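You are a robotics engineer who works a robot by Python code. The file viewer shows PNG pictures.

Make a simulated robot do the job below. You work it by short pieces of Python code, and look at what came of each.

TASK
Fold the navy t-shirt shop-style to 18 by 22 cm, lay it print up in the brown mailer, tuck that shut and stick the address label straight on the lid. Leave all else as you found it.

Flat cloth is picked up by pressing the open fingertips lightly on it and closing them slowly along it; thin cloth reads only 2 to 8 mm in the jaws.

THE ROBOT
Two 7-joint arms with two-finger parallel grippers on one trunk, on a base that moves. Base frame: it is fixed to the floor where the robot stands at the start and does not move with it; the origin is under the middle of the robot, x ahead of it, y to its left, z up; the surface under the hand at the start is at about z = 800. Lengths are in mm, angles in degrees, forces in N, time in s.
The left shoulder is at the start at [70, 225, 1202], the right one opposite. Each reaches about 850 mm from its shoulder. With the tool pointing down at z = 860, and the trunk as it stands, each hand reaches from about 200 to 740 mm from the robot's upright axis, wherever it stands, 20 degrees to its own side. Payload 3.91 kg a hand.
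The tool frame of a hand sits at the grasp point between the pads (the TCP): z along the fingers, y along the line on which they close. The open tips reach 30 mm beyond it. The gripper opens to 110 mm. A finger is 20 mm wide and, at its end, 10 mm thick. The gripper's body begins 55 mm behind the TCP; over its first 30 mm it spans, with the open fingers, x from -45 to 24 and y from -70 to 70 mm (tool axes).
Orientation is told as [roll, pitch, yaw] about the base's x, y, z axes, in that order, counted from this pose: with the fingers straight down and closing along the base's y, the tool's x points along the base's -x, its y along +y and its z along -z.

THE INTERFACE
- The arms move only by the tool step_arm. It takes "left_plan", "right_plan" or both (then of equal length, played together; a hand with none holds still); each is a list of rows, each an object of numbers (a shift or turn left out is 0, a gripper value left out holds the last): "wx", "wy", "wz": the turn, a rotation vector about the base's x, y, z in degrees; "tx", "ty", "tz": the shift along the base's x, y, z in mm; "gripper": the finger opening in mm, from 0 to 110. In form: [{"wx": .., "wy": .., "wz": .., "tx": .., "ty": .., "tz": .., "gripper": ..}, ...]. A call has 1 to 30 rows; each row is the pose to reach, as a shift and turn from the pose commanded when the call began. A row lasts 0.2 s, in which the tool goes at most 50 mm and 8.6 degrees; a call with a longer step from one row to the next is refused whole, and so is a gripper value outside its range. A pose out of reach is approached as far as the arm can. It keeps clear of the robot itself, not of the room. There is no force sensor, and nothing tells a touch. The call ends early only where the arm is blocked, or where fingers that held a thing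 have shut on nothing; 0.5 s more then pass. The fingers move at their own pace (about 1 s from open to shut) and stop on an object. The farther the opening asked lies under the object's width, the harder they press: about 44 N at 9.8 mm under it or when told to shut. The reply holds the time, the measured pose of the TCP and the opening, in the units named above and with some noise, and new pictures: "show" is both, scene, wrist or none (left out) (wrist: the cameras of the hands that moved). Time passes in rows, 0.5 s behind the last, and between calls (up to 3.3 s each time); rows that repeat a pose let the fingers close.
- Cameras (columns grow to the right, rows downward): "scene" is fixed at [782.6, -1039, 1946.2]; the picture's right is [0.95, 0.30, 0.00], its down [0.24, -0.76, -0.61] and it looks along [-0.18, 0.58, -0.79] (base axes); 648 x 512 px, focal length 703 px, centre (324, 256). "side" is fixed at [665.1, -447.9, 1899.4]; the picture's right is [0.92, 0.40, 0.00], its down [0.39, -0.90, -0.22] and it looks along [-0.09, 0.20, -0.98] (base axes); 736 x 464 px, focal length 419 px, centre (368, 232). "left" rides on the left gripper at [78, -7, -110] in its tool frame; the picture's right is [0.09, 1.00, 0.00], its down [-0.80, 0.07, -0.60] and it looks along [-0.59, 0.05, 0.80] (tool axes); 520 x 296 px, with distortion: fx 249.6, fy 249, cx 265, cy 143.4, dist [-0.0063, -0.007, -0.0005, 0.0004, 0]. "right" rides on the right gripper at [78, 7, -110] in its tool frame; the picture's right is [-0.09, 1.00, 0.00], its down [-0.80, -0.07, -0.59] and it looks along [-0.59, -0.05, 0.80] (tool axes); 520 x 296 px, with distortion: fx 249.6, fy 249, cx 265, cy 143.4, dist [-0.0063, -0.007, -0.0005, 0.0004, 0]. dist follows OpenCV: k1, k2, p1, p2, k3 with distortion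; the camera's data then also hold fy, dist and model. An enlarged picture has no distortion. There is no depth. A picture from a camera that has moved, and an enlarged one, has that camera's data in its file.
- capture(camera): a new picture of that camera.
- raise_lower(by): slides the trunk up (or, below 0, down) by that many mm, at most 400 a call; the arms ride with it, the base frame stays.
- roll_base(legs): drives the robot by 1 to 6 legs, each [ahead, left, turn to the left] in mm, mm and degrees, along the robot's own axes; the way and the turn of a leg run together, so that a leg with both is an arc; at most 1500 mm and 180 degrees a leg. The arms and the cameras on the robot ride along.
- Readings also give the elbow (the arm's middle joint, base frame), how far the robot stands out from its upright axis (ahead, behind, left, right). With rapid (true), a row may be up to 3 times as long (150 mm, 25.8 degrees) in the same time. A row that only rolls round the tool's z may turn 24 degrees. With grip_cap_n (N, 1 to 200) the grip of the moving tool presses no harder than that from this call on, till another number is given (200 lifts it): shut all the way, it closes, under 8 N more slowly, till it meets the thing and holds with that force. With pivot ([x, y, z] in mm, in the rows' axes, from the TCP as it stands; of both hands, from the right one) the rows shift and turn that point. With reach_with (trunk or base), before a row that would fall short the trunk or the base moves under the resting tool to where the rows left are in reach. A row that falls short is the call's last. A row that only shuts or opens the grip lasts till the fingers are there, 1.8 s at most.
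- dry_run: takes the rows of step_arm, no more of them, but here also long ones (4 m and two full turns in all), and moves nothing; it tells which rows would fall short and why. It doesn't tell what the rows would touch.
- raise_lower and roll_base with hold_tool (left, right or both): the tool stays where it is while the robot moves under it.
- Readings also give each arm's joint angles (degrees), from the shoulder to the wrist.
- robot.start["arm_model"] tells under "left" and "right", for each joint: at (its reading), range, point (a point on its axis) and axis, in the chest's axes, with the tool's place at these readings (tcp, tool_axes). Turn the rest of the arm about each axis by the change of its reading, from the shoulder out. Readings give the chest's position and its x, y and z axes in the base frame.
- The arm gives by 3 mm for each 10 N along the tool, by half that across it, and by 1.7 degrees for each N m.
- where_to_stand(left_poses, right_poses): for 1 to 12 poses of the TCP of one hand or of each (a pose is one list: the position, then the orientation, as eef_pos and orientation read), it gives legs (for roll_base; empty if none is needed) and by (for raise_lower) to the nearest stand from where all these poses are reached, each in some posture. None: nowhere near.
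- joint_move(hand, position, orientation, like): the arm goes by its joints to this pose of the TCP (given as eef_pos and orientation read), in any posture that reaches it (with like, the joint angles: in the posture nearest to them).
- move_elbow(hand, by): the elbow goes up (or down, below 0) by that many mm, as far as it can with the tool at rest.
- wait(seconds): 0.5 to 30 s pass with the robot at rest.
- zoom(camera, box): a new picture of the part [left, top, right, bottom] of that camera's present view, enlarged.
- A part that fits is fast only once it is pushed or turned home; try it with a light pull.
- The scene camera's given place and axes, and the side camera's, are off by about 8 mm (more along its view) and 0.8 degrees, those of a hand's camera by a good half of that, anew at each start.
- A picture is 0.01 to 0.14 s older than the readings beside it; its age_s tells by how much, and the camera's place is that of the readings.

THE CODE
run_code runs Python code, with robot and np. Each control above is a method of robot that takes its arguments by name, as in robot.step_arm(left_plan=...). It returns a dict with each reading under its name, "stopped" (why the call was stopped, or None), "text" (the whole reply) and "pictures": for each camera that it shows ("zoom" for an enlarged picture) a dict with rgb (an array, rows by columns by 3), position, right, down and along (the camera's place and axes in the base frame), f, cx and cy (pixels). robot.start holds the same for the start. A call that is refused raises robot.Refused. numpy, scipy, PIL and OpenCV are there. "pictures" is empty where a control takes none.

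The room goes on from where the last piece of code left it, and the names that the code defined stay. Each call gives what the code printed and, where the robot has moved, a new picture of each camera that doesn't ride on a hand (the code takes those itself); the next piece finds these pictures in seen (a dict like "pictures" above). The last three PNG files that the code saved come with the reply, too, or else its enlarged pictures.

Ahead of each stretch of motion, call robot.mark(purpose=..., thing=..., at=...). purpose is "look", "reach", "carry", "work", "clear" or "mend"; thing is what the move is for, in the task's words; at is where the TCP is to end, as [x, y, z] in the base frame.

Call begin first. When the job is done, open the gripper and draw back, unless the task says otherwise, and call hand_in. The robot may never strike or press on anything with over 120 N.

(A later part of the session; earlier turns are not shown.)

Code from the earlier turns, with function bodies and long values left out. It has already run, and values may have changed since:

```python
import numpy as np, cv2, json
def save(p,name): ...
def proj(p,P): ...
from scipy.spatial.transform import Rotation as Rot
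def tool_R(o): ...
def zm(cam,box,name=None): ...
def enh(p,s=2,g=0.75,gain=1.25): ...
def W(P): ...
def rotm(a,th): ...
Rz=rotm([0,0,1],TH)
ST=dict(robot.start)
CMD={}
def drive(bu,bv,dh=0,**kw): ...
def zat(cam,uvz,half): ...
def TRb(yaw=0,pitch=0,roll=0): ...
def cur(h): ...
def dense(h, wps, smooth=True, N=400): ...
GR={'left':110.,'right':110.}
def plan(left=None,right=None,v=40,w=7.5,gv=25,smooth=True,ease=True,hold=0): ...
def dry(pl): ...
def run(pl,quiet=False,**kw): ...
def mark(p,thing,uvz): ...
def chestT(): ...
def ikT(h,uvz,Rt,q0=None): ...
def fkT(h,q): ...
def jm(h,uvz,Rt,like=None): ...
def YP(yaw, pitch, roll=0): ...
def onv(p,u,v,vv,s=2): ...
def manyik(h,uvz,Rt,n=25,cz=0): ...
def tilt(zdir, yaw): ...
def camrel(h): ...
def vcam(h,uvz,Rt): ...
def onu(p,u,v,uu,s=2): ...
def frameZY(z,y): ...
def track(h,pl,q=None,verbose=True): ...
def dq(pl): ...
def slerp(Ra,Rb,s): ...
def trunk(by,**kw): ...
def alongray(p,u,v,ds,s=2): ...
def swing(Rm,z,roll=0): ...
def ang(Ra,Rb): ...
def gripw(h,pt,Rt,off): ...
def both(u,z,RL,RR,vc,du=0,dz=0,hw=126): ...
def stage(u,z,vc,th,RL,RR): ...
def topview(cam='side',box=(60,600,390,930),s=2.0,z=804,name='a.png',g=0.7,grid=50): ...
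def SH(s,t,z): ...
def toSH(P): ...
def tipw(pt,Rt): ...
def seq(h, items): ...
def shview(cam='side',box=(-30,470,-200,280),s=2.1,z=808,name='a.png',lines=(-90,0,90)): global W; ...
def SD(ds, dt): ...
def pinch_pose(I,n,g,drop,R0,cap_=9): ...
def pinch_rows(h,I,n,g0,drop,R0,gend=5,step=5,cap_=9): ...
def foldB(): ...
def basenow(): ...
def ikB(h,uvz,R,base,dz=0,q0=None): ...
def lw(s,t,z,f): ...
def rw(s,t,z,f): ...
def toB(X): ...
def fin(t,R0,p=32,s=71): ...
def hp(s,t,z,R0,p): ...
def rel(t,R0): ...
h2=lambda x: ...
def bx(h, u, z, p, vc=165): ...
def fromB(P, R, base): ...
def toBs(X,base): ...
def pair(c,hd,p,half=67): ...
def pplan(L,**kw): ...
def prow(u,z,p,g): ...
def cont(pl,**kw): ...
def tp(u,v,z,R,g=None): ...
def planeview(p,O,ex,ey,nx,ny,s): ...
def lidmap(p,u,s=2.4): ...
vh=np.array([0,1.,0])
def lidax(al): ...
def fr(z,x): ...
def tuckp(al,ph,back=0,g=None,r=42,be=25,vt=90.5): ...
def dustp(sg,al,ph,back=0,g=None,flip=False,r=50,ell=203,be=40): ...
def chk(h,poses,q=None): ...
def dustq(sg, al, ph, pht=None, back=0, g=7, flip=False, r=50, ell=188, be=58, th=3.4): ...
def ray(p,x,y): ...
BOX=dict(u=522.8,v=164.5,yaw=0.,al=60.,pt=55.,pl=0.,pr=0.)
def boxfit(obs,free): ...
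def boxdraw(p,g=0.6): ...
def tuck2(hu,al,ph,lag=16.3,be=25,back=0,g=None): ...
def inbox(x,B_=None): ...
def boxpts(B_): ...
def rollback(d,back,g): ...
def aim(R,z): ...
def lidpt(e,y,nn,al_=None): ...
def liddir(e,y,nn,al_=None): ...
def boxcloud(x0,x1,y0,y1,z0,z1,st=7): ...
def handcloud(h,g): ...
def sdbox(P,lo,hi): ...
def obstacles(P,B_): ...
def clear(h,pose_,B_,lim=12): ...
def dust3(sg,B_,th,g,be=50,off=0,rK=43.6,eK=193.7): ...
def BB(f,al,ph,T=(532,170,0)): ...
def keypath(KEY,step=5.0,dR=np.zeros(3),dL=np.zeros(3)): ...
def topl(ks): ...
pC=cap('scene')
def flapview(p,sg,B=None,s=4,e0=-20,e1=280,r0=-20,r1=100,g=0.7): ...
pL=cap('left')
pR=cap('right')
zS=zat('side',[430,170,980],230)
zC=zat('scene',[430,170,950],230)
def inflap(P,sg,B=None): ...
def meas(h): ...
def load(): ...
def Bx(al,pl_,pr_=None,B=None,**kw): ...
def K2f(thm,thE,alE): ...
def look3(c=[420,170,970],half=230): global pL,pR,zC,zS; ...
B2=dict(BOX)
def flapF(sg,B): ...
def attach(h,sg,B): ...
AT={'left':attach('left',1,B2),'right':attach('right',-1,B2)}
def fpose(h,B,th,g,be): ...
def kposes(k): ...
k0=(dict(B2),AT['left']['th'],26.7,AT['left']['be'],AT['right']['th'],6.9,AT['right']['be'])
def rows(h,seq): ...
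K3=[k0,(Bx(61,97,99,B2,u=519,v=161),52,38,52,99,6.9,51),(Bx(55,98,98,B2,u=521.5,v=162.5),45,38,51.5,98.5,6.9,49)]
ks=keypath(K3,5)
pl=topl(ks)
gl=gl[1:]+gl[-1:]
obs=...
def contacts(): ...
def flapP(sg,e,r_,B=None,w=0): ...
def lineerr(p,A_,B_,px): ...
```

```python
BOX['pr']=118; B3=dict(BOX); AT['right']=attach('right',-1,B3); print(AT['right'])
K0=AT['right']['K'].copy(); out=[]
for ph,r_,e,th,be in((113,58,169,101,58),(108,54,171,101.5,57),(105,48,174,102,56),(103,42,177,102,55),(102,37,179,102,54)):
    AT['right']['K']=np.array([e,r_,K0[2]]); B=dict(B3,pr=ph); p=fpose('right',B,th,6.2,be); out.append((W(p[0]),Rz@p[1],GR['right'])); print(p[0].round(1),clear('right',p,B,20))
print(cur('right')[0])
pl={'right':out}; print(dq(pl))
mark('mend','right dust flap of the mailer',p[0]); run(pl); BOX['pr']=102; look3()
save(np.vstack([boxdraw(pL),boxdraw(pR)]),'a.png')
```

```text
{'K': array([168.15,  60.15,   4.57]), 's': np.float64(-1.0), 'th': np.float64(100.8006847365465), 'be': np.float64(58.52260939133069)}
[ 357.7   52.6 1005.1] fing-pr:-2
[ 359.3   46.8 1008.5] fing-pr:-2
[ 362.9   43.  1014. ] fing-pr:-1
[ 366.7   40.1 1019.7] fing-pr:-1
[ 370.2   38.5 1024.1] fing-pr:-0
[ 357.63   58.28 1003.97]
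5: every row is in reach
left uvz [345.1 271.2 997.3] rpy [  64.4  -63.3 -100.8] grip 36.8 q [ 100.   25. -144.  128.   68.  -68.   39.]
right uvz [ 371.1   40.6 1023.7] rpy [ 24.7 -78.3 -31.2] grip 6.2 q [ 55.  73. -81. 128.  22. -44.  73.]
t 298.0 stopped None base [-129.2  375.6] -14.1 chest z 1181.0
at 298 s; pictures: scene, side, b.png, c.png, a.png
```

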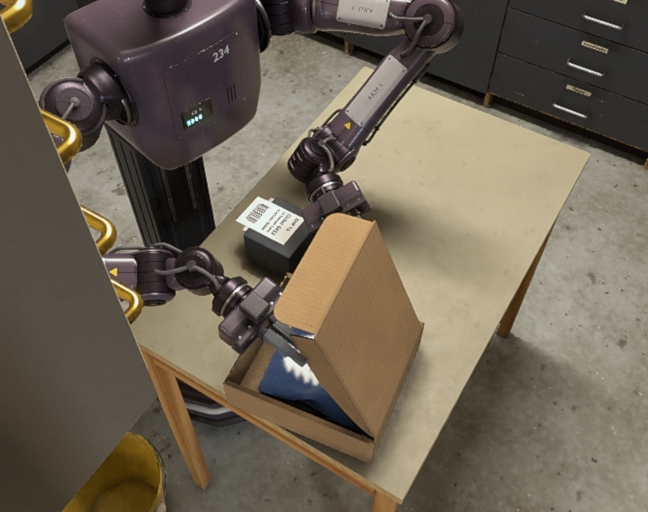

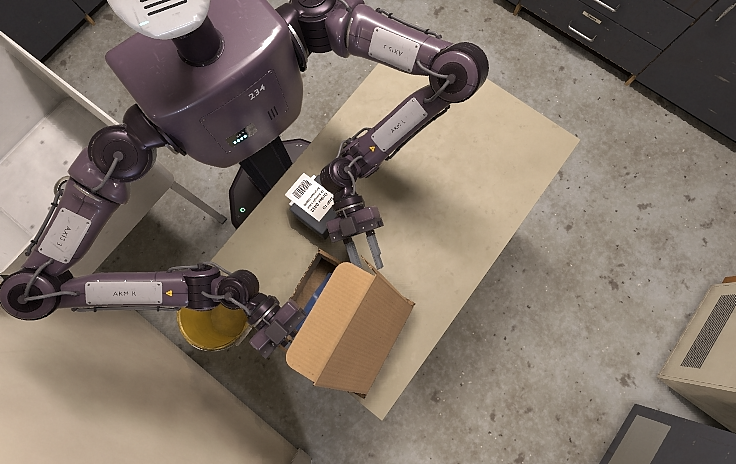

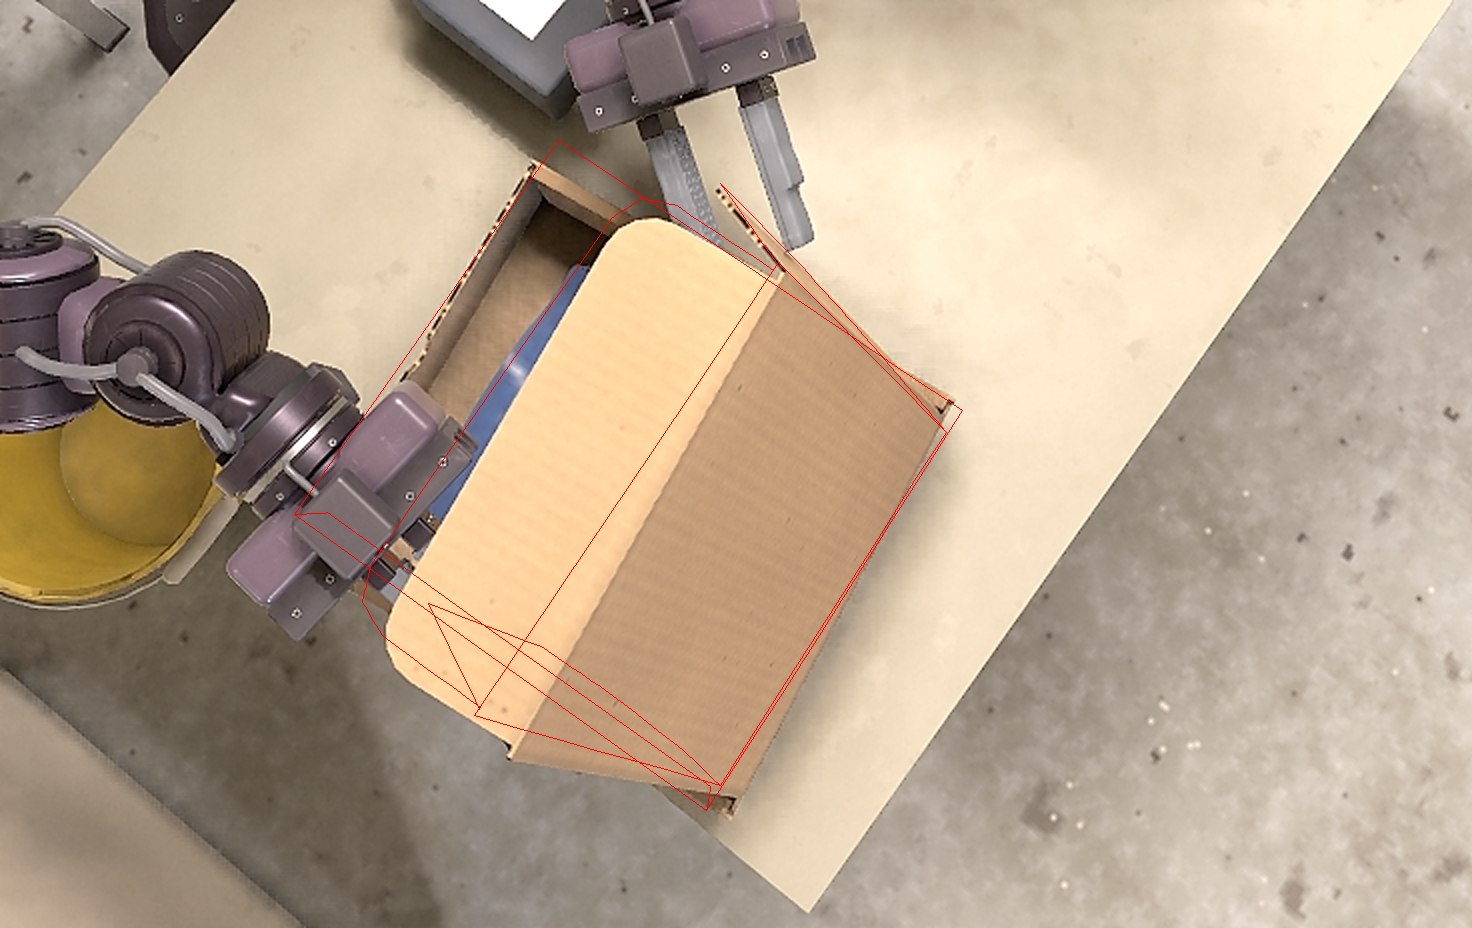

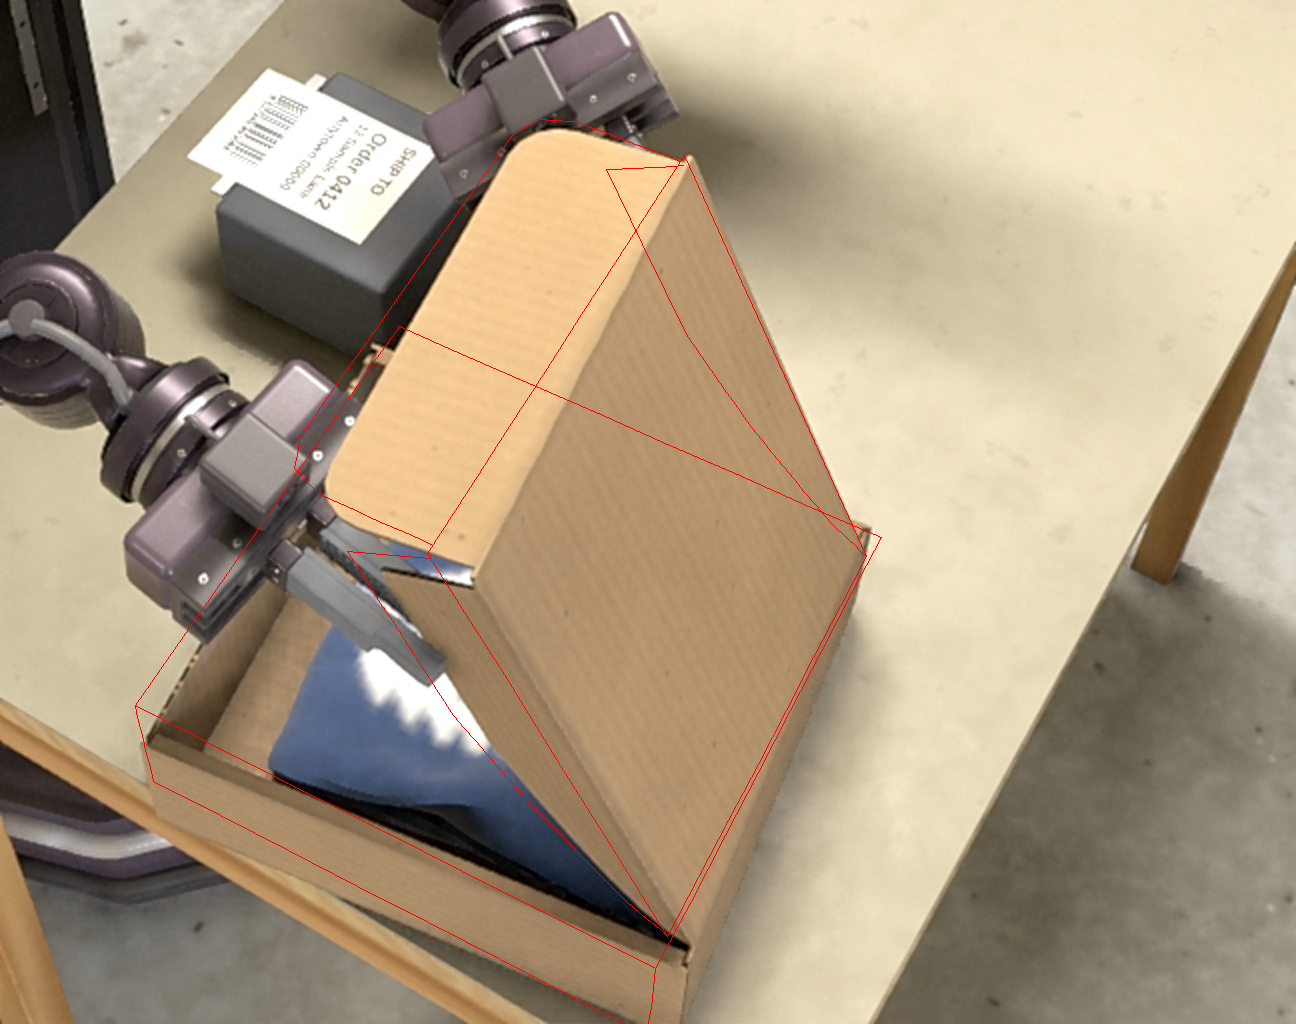

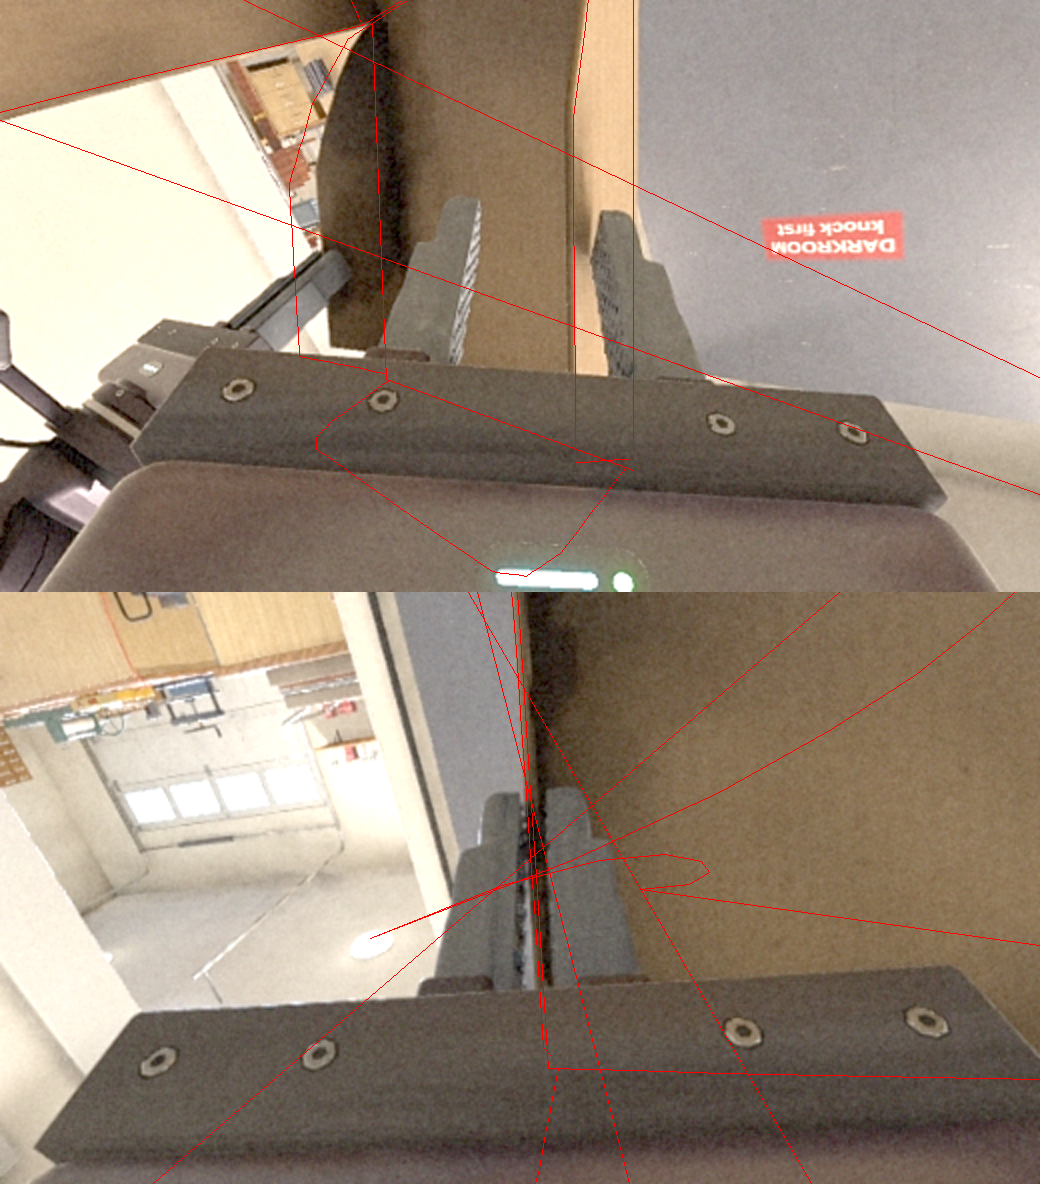

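```python
BOX.update(u=510,v=143,al=67,pl=73,pr=108,yaw=9)
obs=[(zS,dict(bL=(955,401),bR=(731,820),fL=(532,160),lidL=(783,274),lidR=(510,757),dL=(717,190))),
     (zC,dict(bL=(871,527),bR=(686,965),fR=(143,745),fL=(372,345),lidL=(687,155),lidR=(473,578),dR=(383,570)))]
boxfit(obs,['u','v','yaw','al','pl','pr','pit','rol']); contacts()
print(attach('right',-1,BOX),attach('left',1,BOX)); P=boxpts(BOX); print(P['fbR'].round(),P['bbR'].round())
save(np.vstack([boxdraw(pL),boxdraw(pR)]),'a.png'); save(enh(zm('left',[120,80,220,200]),2,0.5),'b.png'); save(boxdraw(zC),'c.png')
```

```text
{'u': 508.3, 'v': 147.7, 'yaw': 7.9, 'al': 67.0, 'pt': 66.4, 'pl': 67.8, 'pr': 104.5, 'pit': 0.3, 'rol': -0.1} rms 0.95 max 3.1
left outer [[159.1, 58.8, 0.7], [141.5, 66.0, 7.0], [164.3, 86.4, 15.3]] inner [[155.0, 76.4, -31.3]]
right outer [[181.0, 55.9, 3.3], [164.2, 66.8, 3.4], [188.9, 86.6, 2.5]] inner [[180.9, 55.8, -2.9]]
{'K': array([181.7 ,  56.39,   5.62]), 's': np.float64(-1.0), 'th': np.float64(106.10988170384105), 'be': np.float64(56.973266058033545)} {'K': array([158.83,  59.64,   2.04]), 's': np.float64(1.0), 'th': np.float64(39.32113498778392), 'be': np.float64(62.344678583417966)}
[259. -12. 802.] [527.  25. 803.]
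at 298 s; pictures: a.png, b.png, c.png
```

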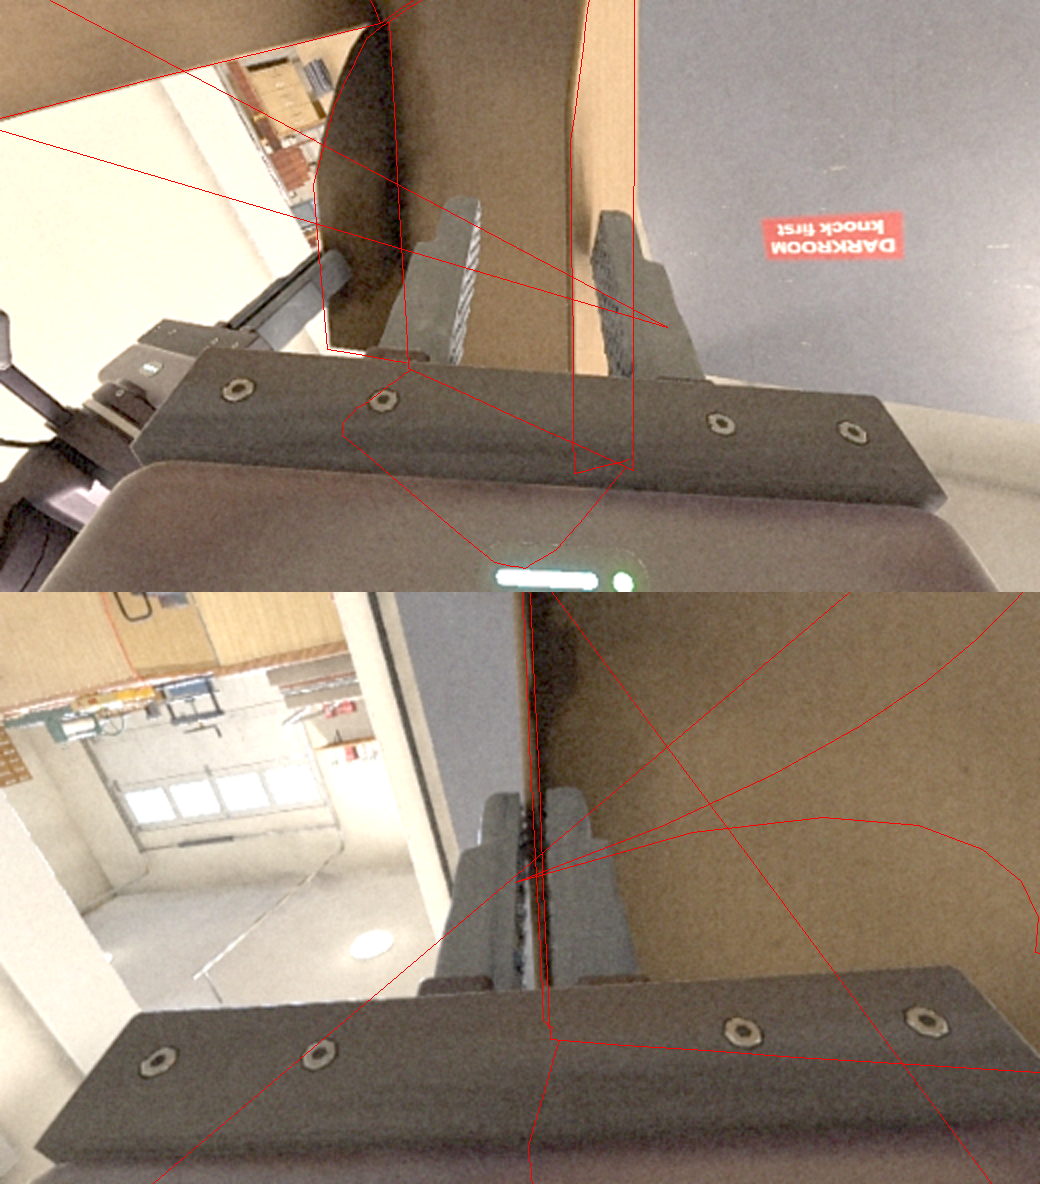

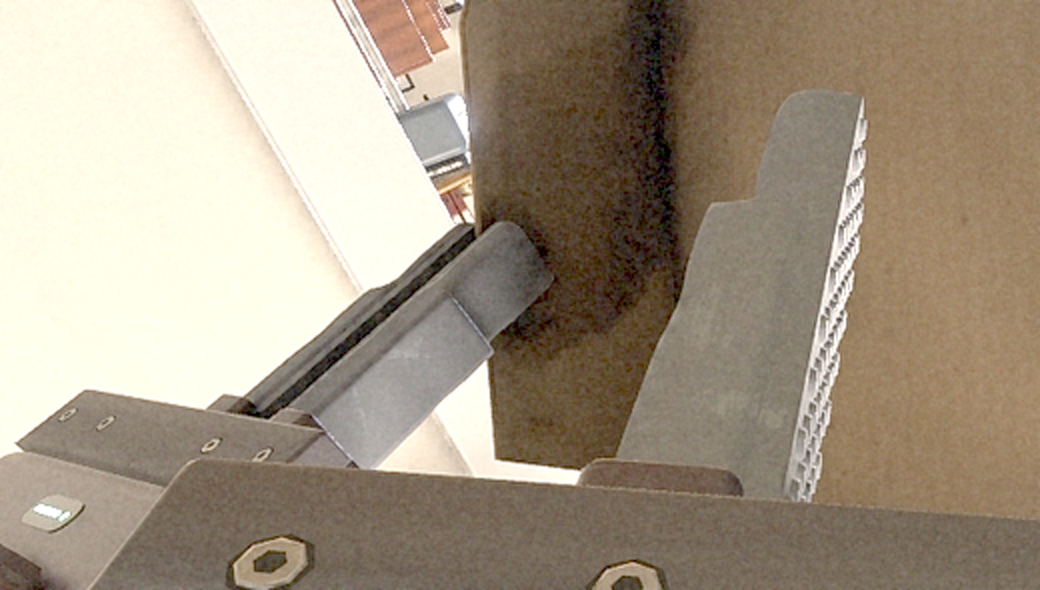

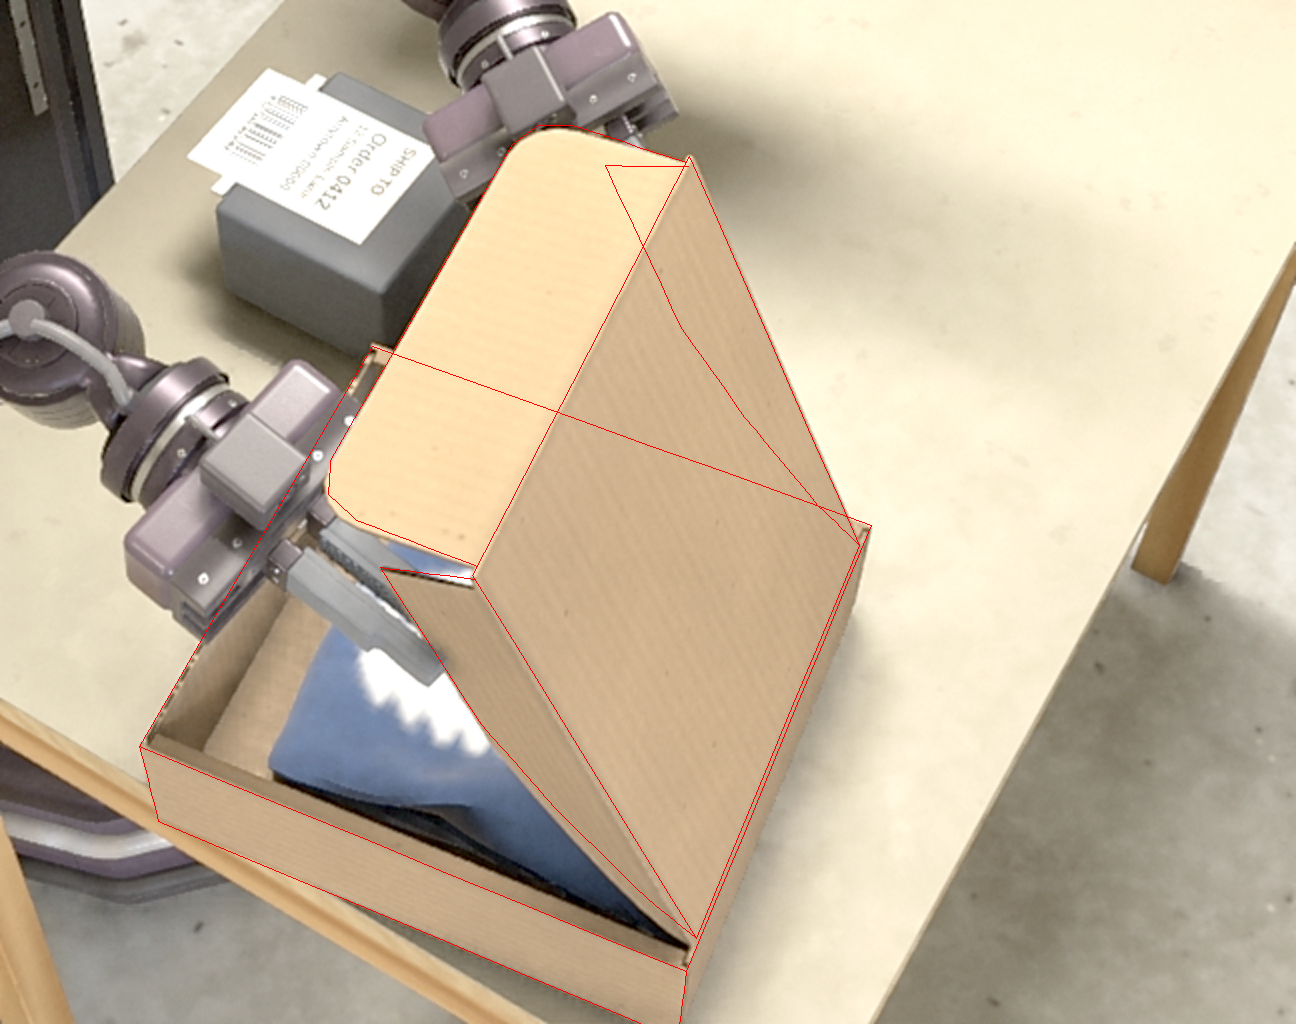

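```python
BOX['pit']=0; BOX['rol']=0; B4=dict(BOX)
P,R=cur('right'); mark('reach','right dust flap of the mailer',P)
run({'right':[(W(P),Rz@R,1.2)]})
save(np.vstack([enh(zm('left',[120,80,220,200]),1,0.5),enh(zm('right',[200,40,340,200]),1,0.6)]),'a.png')
```

```text
left uvz [344.9 271.5 997.1] rpy [  64.4  -63.3 -100.7] grip 37.0 q [ 100.   25. -144.  128.   68.  -68.   39.]
right uvz [ 371.4   39.7 1024.5] rpy [ 27.  -78.  -33.4] grip 1.8 q [ 56.  73. -81. 128.  21. -44.  74.]
t 299.0 stopped None base [-129.2  375.5] -14.1 chest z 1181.0
at 299 s; pictures: scene, side, a.png
```

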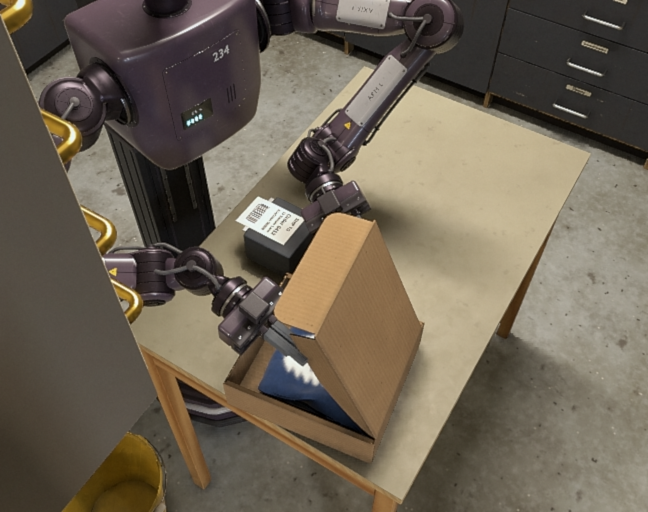

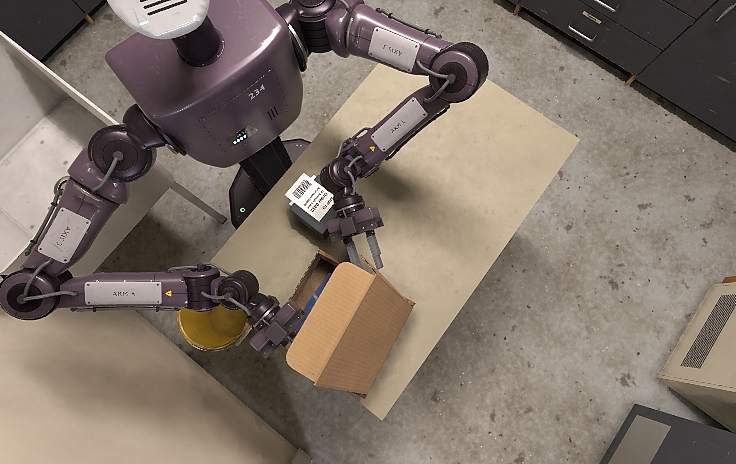

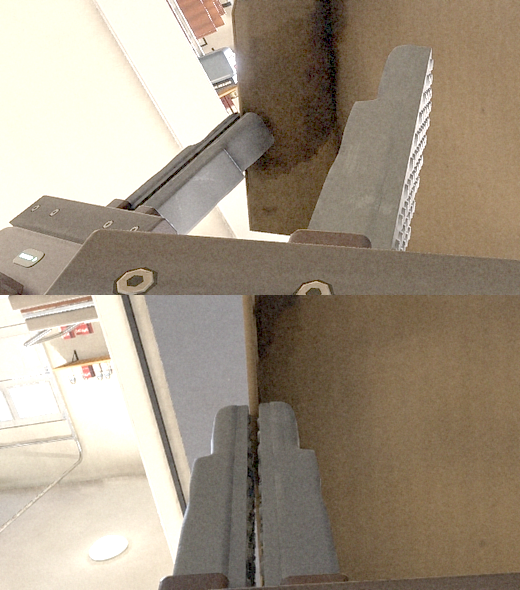

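```python
B4['pr']=105.5
def attach(h,sg,B,g=None):
    P,R=cur(h); g=ST[h+'_grip_width'] if g is None else g; s=sg*np.sign(R[:,1]@vh); O,A=flapF(sg,B)
    K=P+s*g/2*R[:,1]+30*R[:,2]-10*R[:,0]
    Rl=rotm([0,0,1],-B['yaw'])@R; l,n=lidax(B['al']); y=s*Rl[:,1]
    th=np.degrees(np.arctan2(y@(sg*vh),-y@n)); be=np.degrees(np.arccos(-Rl[:,2]@l))
    return dict(K=A.T@(K-O),s=s,th=th,be=be)
AT={'left':attach('left',1,B4,38),'right':attach('right',-1,B4,1.2)}; print(AT)
k0=(dict(B4),AT['left']['th'],38,AT['left']['be'],AT['right']['th'],1.2,AT['right']['be'])
for h,p in zip(('left','right'),kposes(k0)):
    P,R=cur(h); print(h,(R.T@(p[0]-P)).round(1),np.degrees(Rot.from_matrix(R.T@p[1]).as_rotvec()).round(1))
K4=[k0,(Bx(62,98,101,B4,u=522,v=163,yaw=3),40,38,57,101.5,1.2,53),(Bx(50,98,98,B4,u=528,v=165,yaw=2),33,38,52,98.5,1.2,43),(Bx(39,98,98,B4,u=530,v=165,yaw=2),24,38,48,98.5,1.2,33)]
ks=keypath(K4,5); pl=topl(ks); print(dq(pl)); o=track('left',pl,verbose=False); o2=track('right',pl,verbose=False)
for k,(q,e),(q2,e2) in zip(ks,o,o2): a,b=kposes(k); print(round(k[0]['al']),a[0].round(),b[0].round(),round(e),round(e2),clear('left',a,k[0],20),'|',clear('right',b,k[0],20))
```

```text
{'left': {'K': array([158.9 ,  59.35,   2.57]), 's': np.float64(1.0), 'th': np.float64(39.32113498778392), 'be': np.float64(62.344678583417966)}, 'right': {'K': array([181.65,  56.26,   4.1 ]), 's': np.float64(-1.0), 'th': np.float64(106.10988170384105), 'be': np.float64(56.973266058033545)}}
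left [-1.8  0.7 -1. ] [ 3.1 -0.2 -5.8]
right [-0.  -0.2 -0. ] [-0.6 -0.   1. ]
17: every row is in reach
66 [345. 272. 997.] [ 369.   41. 1022.] 0 0 fing-pl:1 | fing-pr:-1
66 [346. 272. 995.] [ 368.   44. 1021.] 0 0 fing-pl:1 | fing-pr:-1
65 [348. 271. 993.] [ 367.   47. 1019.] 0 0 fing-pl:1 | fing-pr:-1
64 [349. 271. 991.] [ 365.   49. 1017.] 0 0 fing-pl:1 | fing-pr:-1
63 [351. 270. 989.] [ 364.   52. 1015.] 0 0 fing-pl:1 | fing-pr:-1
63 [353. 270. 987.] [ 363.   55. 1014.] 0 0 fing-pl:1 | fing-pr:-1
62 [355. 269. 986.] [ 362.   58. 1012.] 0 0 fing-pl:1 | fing-pr:-1
60 [353. 271. 980.] [ 357.   58. 1006.] 0 0 fing-pl:1 | fing-pr:-1
57 [351. 272. 973.] [353.  58. 999.] 0 0 fing-pl:1 | fing-pr:-1
55 [348. 274. 967.] [349.  58. 993.] 0 0 fing-pl:1 | fing-pr:-1
52 [347. 276. 960.] [345.  57. 986.] 0 0 fing-pl:1 | fing-pr:-1
50 [345. 277. 954.] [341.  57. 979.] 0 0 fing-pl:1 | fing-pr:-1
48 [343. 278. 947.] [338.  57. 973.] 0 0 fing-pl:1 | fing-pr:-1
46 [341. 279. 941.] [334.  57. 967.] 0 0 fing-pl:1 body-wall:16 | fing-pr:-1
43 [340. 279. 935.] [332.  57. 960.] 0 0 fing-pl:1 body-wall:13 | fing-pr:-1 body-tuck:19
41 [338. 280. 928.] [329.  57. 953.] 0 0 fing-wall:17 fing-pl:1 body-disp:19 body-wall:11 | fing-pr:-1 body-tuck:16
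39 [337. 281. 922.] [326.  56. 947.] 0 0 fing-wall:9 fing-pl:1 body-disp:16 body-wall:7 wrist-disp:19 | fing-pr:-1 body-tuck:13
at 299 s; pictures: scene, side
```

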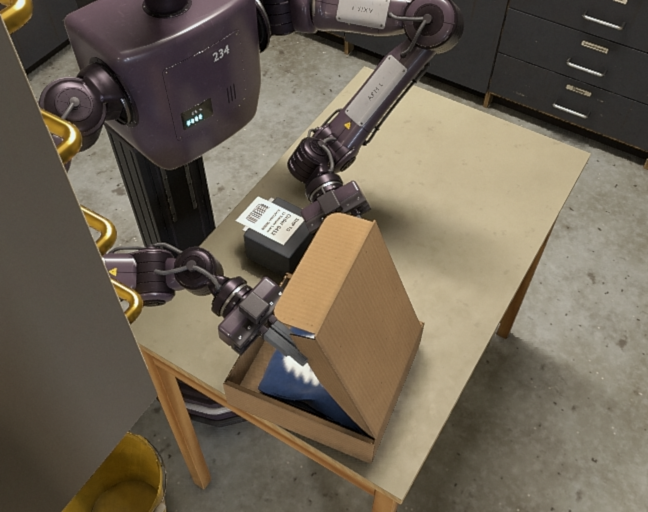

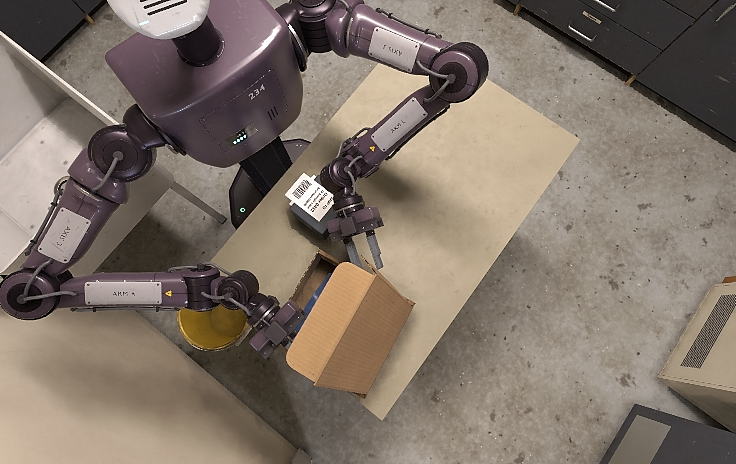

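```python
KL0=AT['left']['K'].copy(); KL1=np.array([178,49,1.7])
ks=keypath(K4[:2],4.5); out={'left':[],'right':[]}
for i,k in enumerate(ks):
    f=(i+1)/len(ks); AT['left']['K']=KL0+f*(KL1-KL0); a,b=kposes(k)
    out['left'].append((W(a[0]),Rz@a[1],GR['left'])); out['right'].append((W(b[0]),Rz@b[1],GR['right']))
print(a[0].round(),clear('left',a,k[0],20),dq(out))
mark('work','dust flaps of the mailer',a[0]); run(out); BOX.update(ks[-1][0]); look3()
save(np.vstack([boxdraw(pL),boxdraw(pR)]),'a.png')
```

```text
[ 356.  270. 1008.] fing-pl:-0 7: every row is in reach
!! right off by [ 0.7 -1.2  3.9] 1.5
left uvz [ 353.9  269.8 1006.8] rpy [ 57.  -64.9 -98.1] grip 36.8 q [  90.   44. -124.  131.   36.  -58.   49.]
right uvz [ 362.7   57.  1015.6] rpy [ 35.6 -80.2 -42.5] grip 1.8 q [ 53.  69. -85. 128.  36. -44.  63.]
t 300.9 stopped None base [-129.2  375.5] -14.1 chest z 1180.5
at 301 s; pictures: scene, side, b.png, c.png, a.png
```

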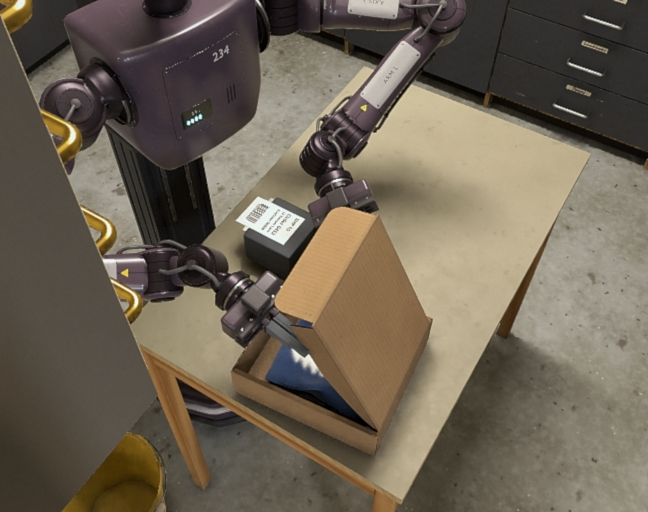

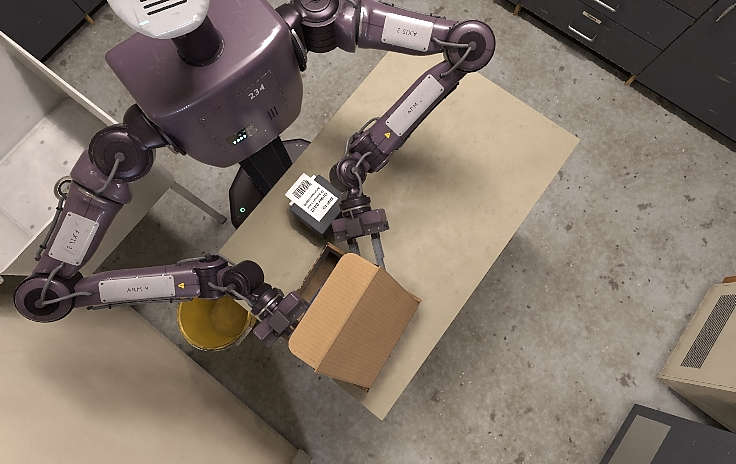

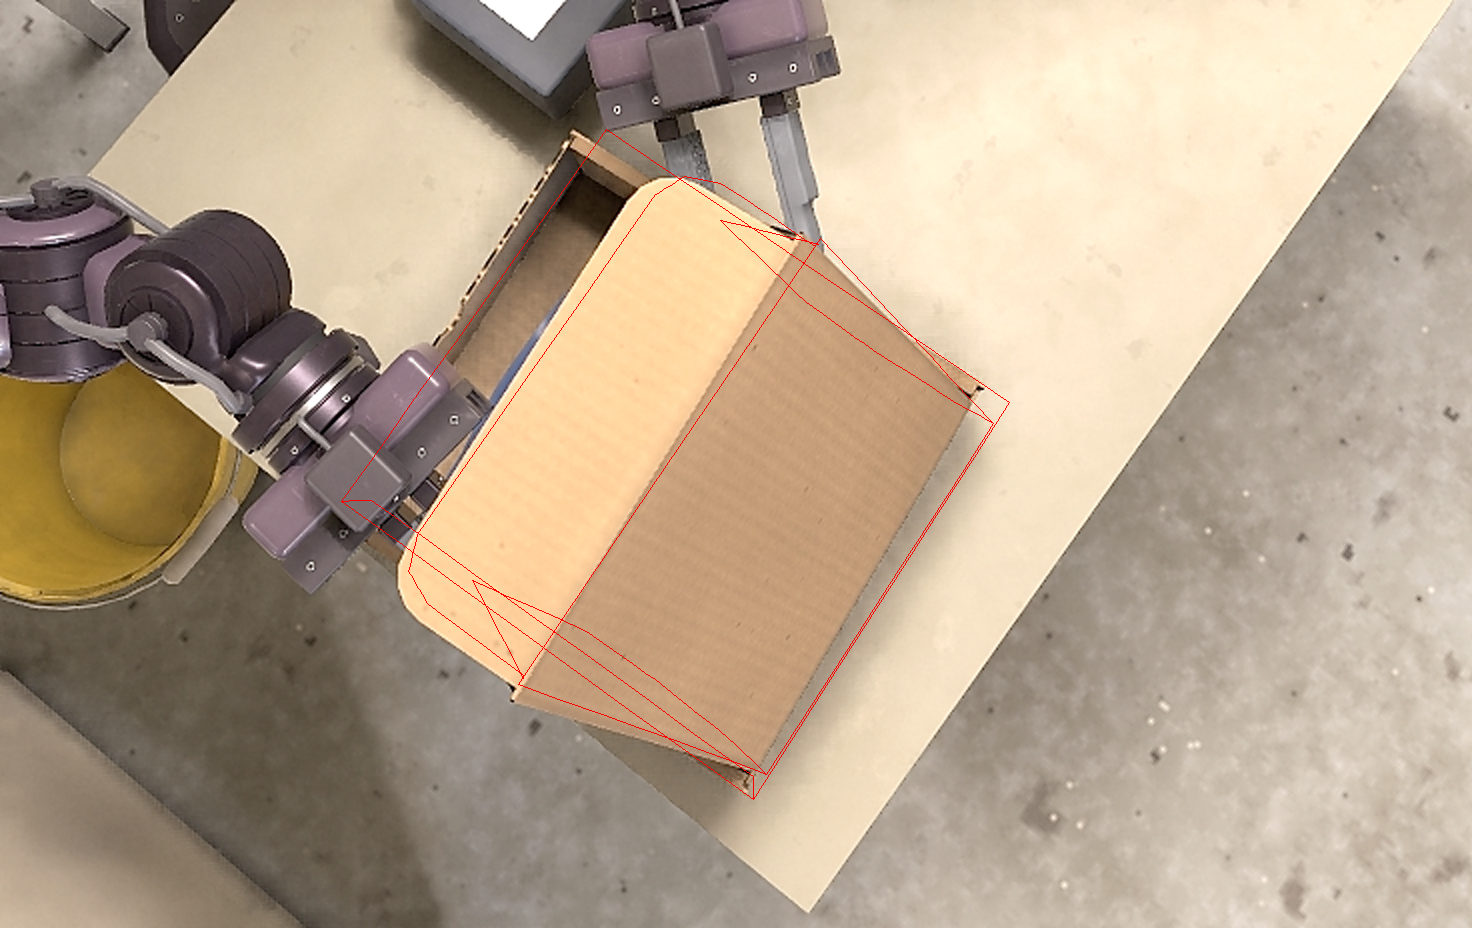

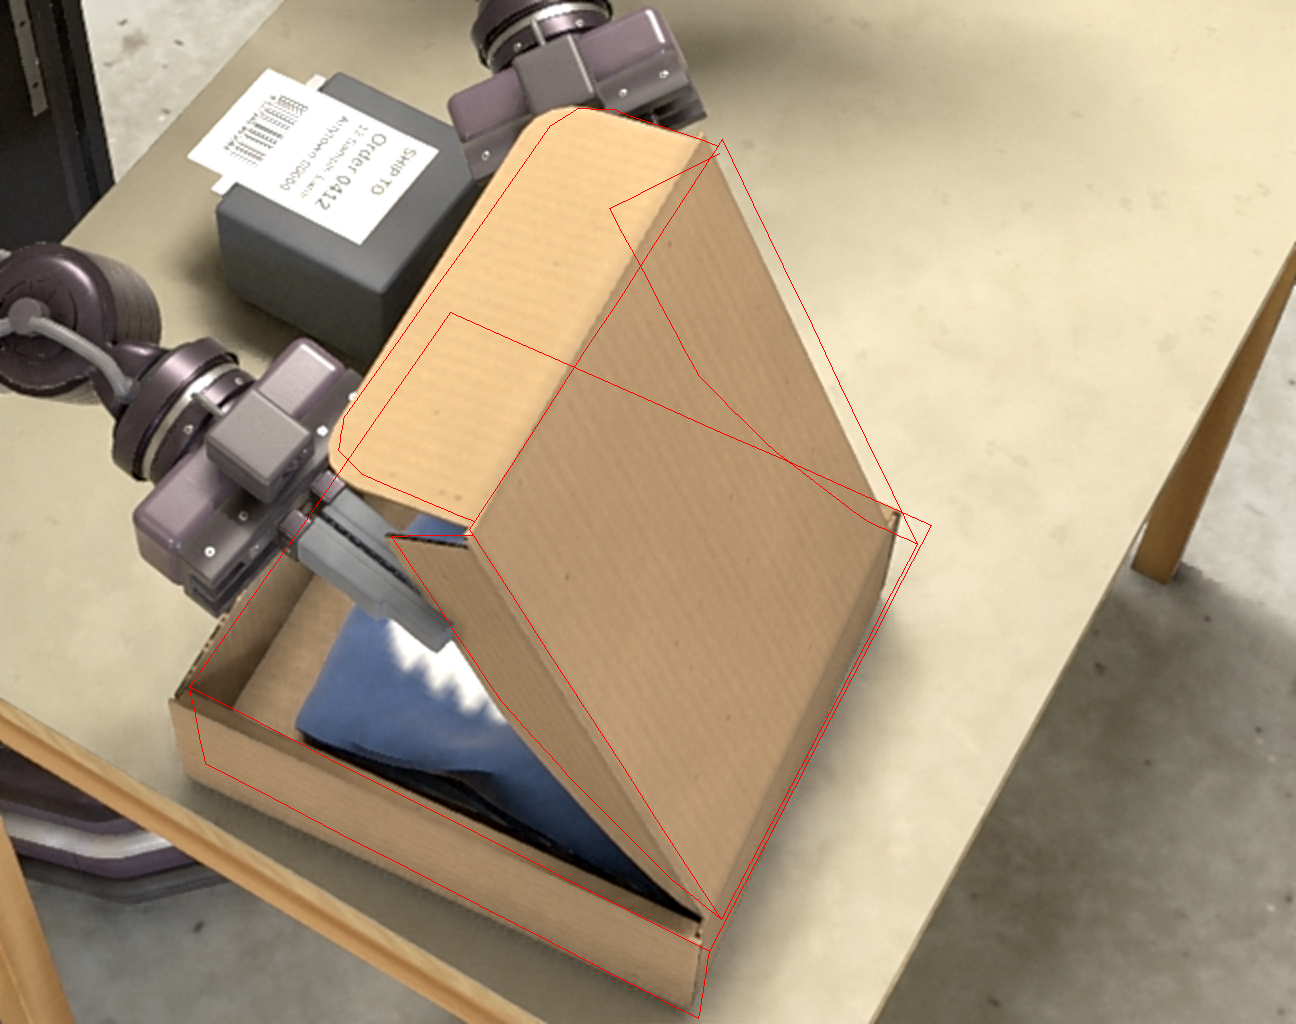

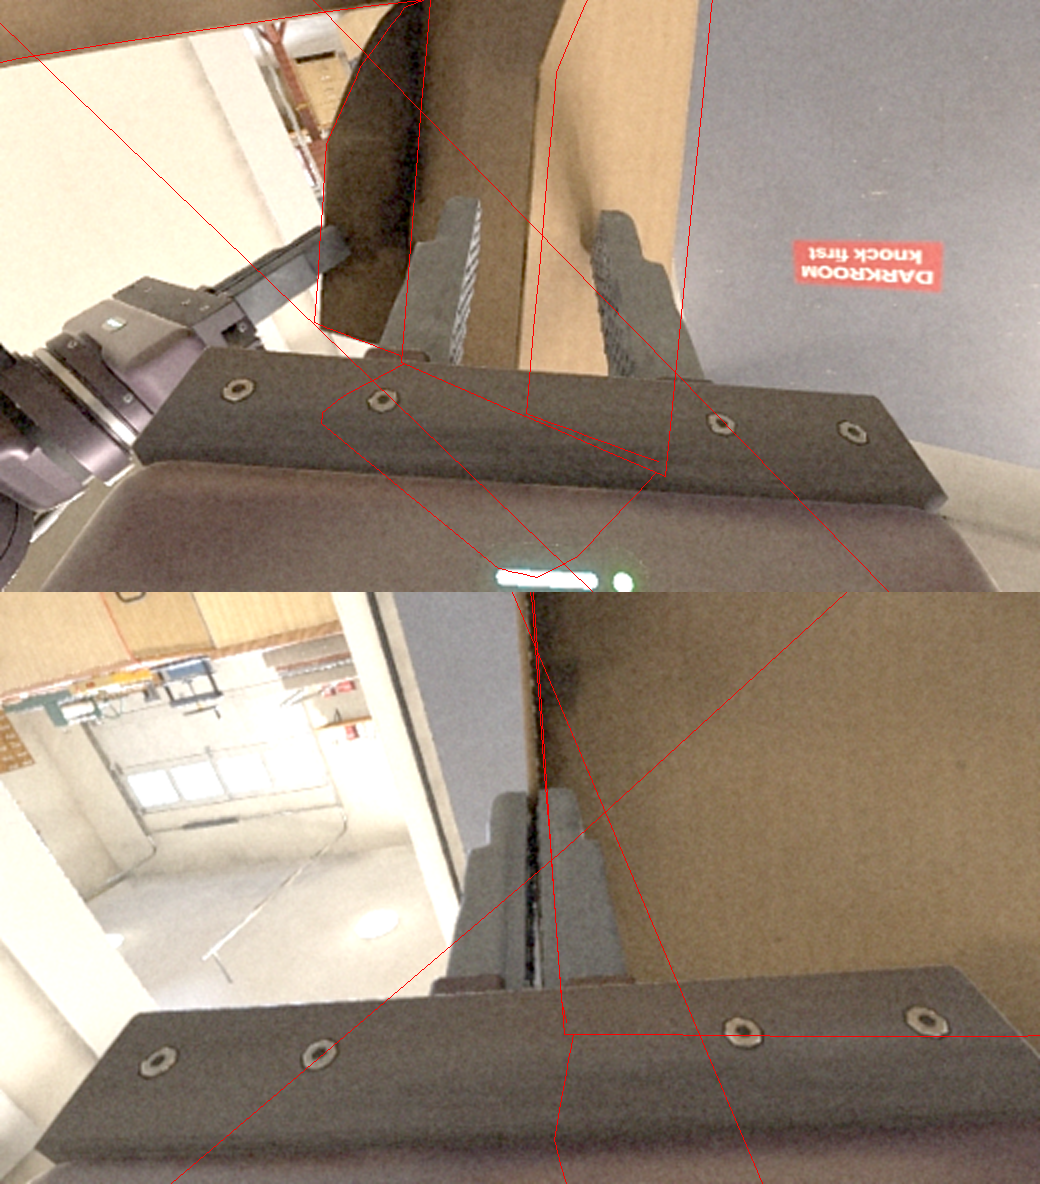

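```python
BOX.update(u=512,v=163,al=63,pl=100,pr=102,yaw=6)
obs=[(zS,dict(bL=(984,387),bR=(746,792),fL=(572,131),lidL=(803,235),lidR=(513,700))),
     (zC,dict(bL=(902,512),bR=(699,940),bbR=(690,1008),fR=(170,701),fbR=(185,777),lidL=(701,137),lidR=(469,536),dR=(388,536))),
     (pL,dict(dR=(321,329)))]
boxfit(obs,['u','v','yaw','al','pr','pit','rol'])
for pl_ in (96,100,104):
    B=dict(BOX,pl=pl_,pit=0,rol=0); A_,B_=flapP(1,120,70.5,B),flapP(1,200,70.5,B); print(pl_,round(lineerr(pL,A_,B_,(536,110)),1),round(lineerr(pL,A_,B_,(521,360)),1))
contacts()
for h in('left','right'): print(h,np.degrees(Rot.from_matrix(Rz.T@tool_R(ST[h+'_orientation'])@(Rz.T@CMD[h][1]).T).as_rotvec()).round(2),(meas(h)[0]-cur(h)[0]).round(1))
save(np.vstack([boxdraw(pL),boxdraw(pR)]),'a.png'); save(enh(zm('left',[120,70,220,190]),2,0.5),'b.png'); save(boxdraw(zC),'c.png')
```

```text
{'u': 511.3, 'v': 163.4, 'yaw': 5.6, 'al': 64.0, 'pt': 66.4, 'pl': 100.0, 'pr': 104.4, 'pit': -0.0, 'rol': 0.1} rms 0.88 max 2.0
96 -9.1 -12.3
100 -17.1 -19.9
104 -23.7 -26.2
left outer [[169.2, 43.2, 6.0], [152.1, 47.8, 15.2], [176.1, 57.5, 33.3]] inner [[168.9, 75.8, -11.0]]
right outer [[180.9, 55.0, 4.2], [164.2, 66.0, 4.4], [189.0, 85.6, 4.3]] inner [[180.9, 55.0, 2.4]]
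left [-0.06  0.29 -0.19] [-1.7 -0.2 -0.9]
right [ 0.13 -1.51 -0.23] [ 0.7 -1.2  3.9]
at 301 s; pictures: a.png, b.png, c.png
```

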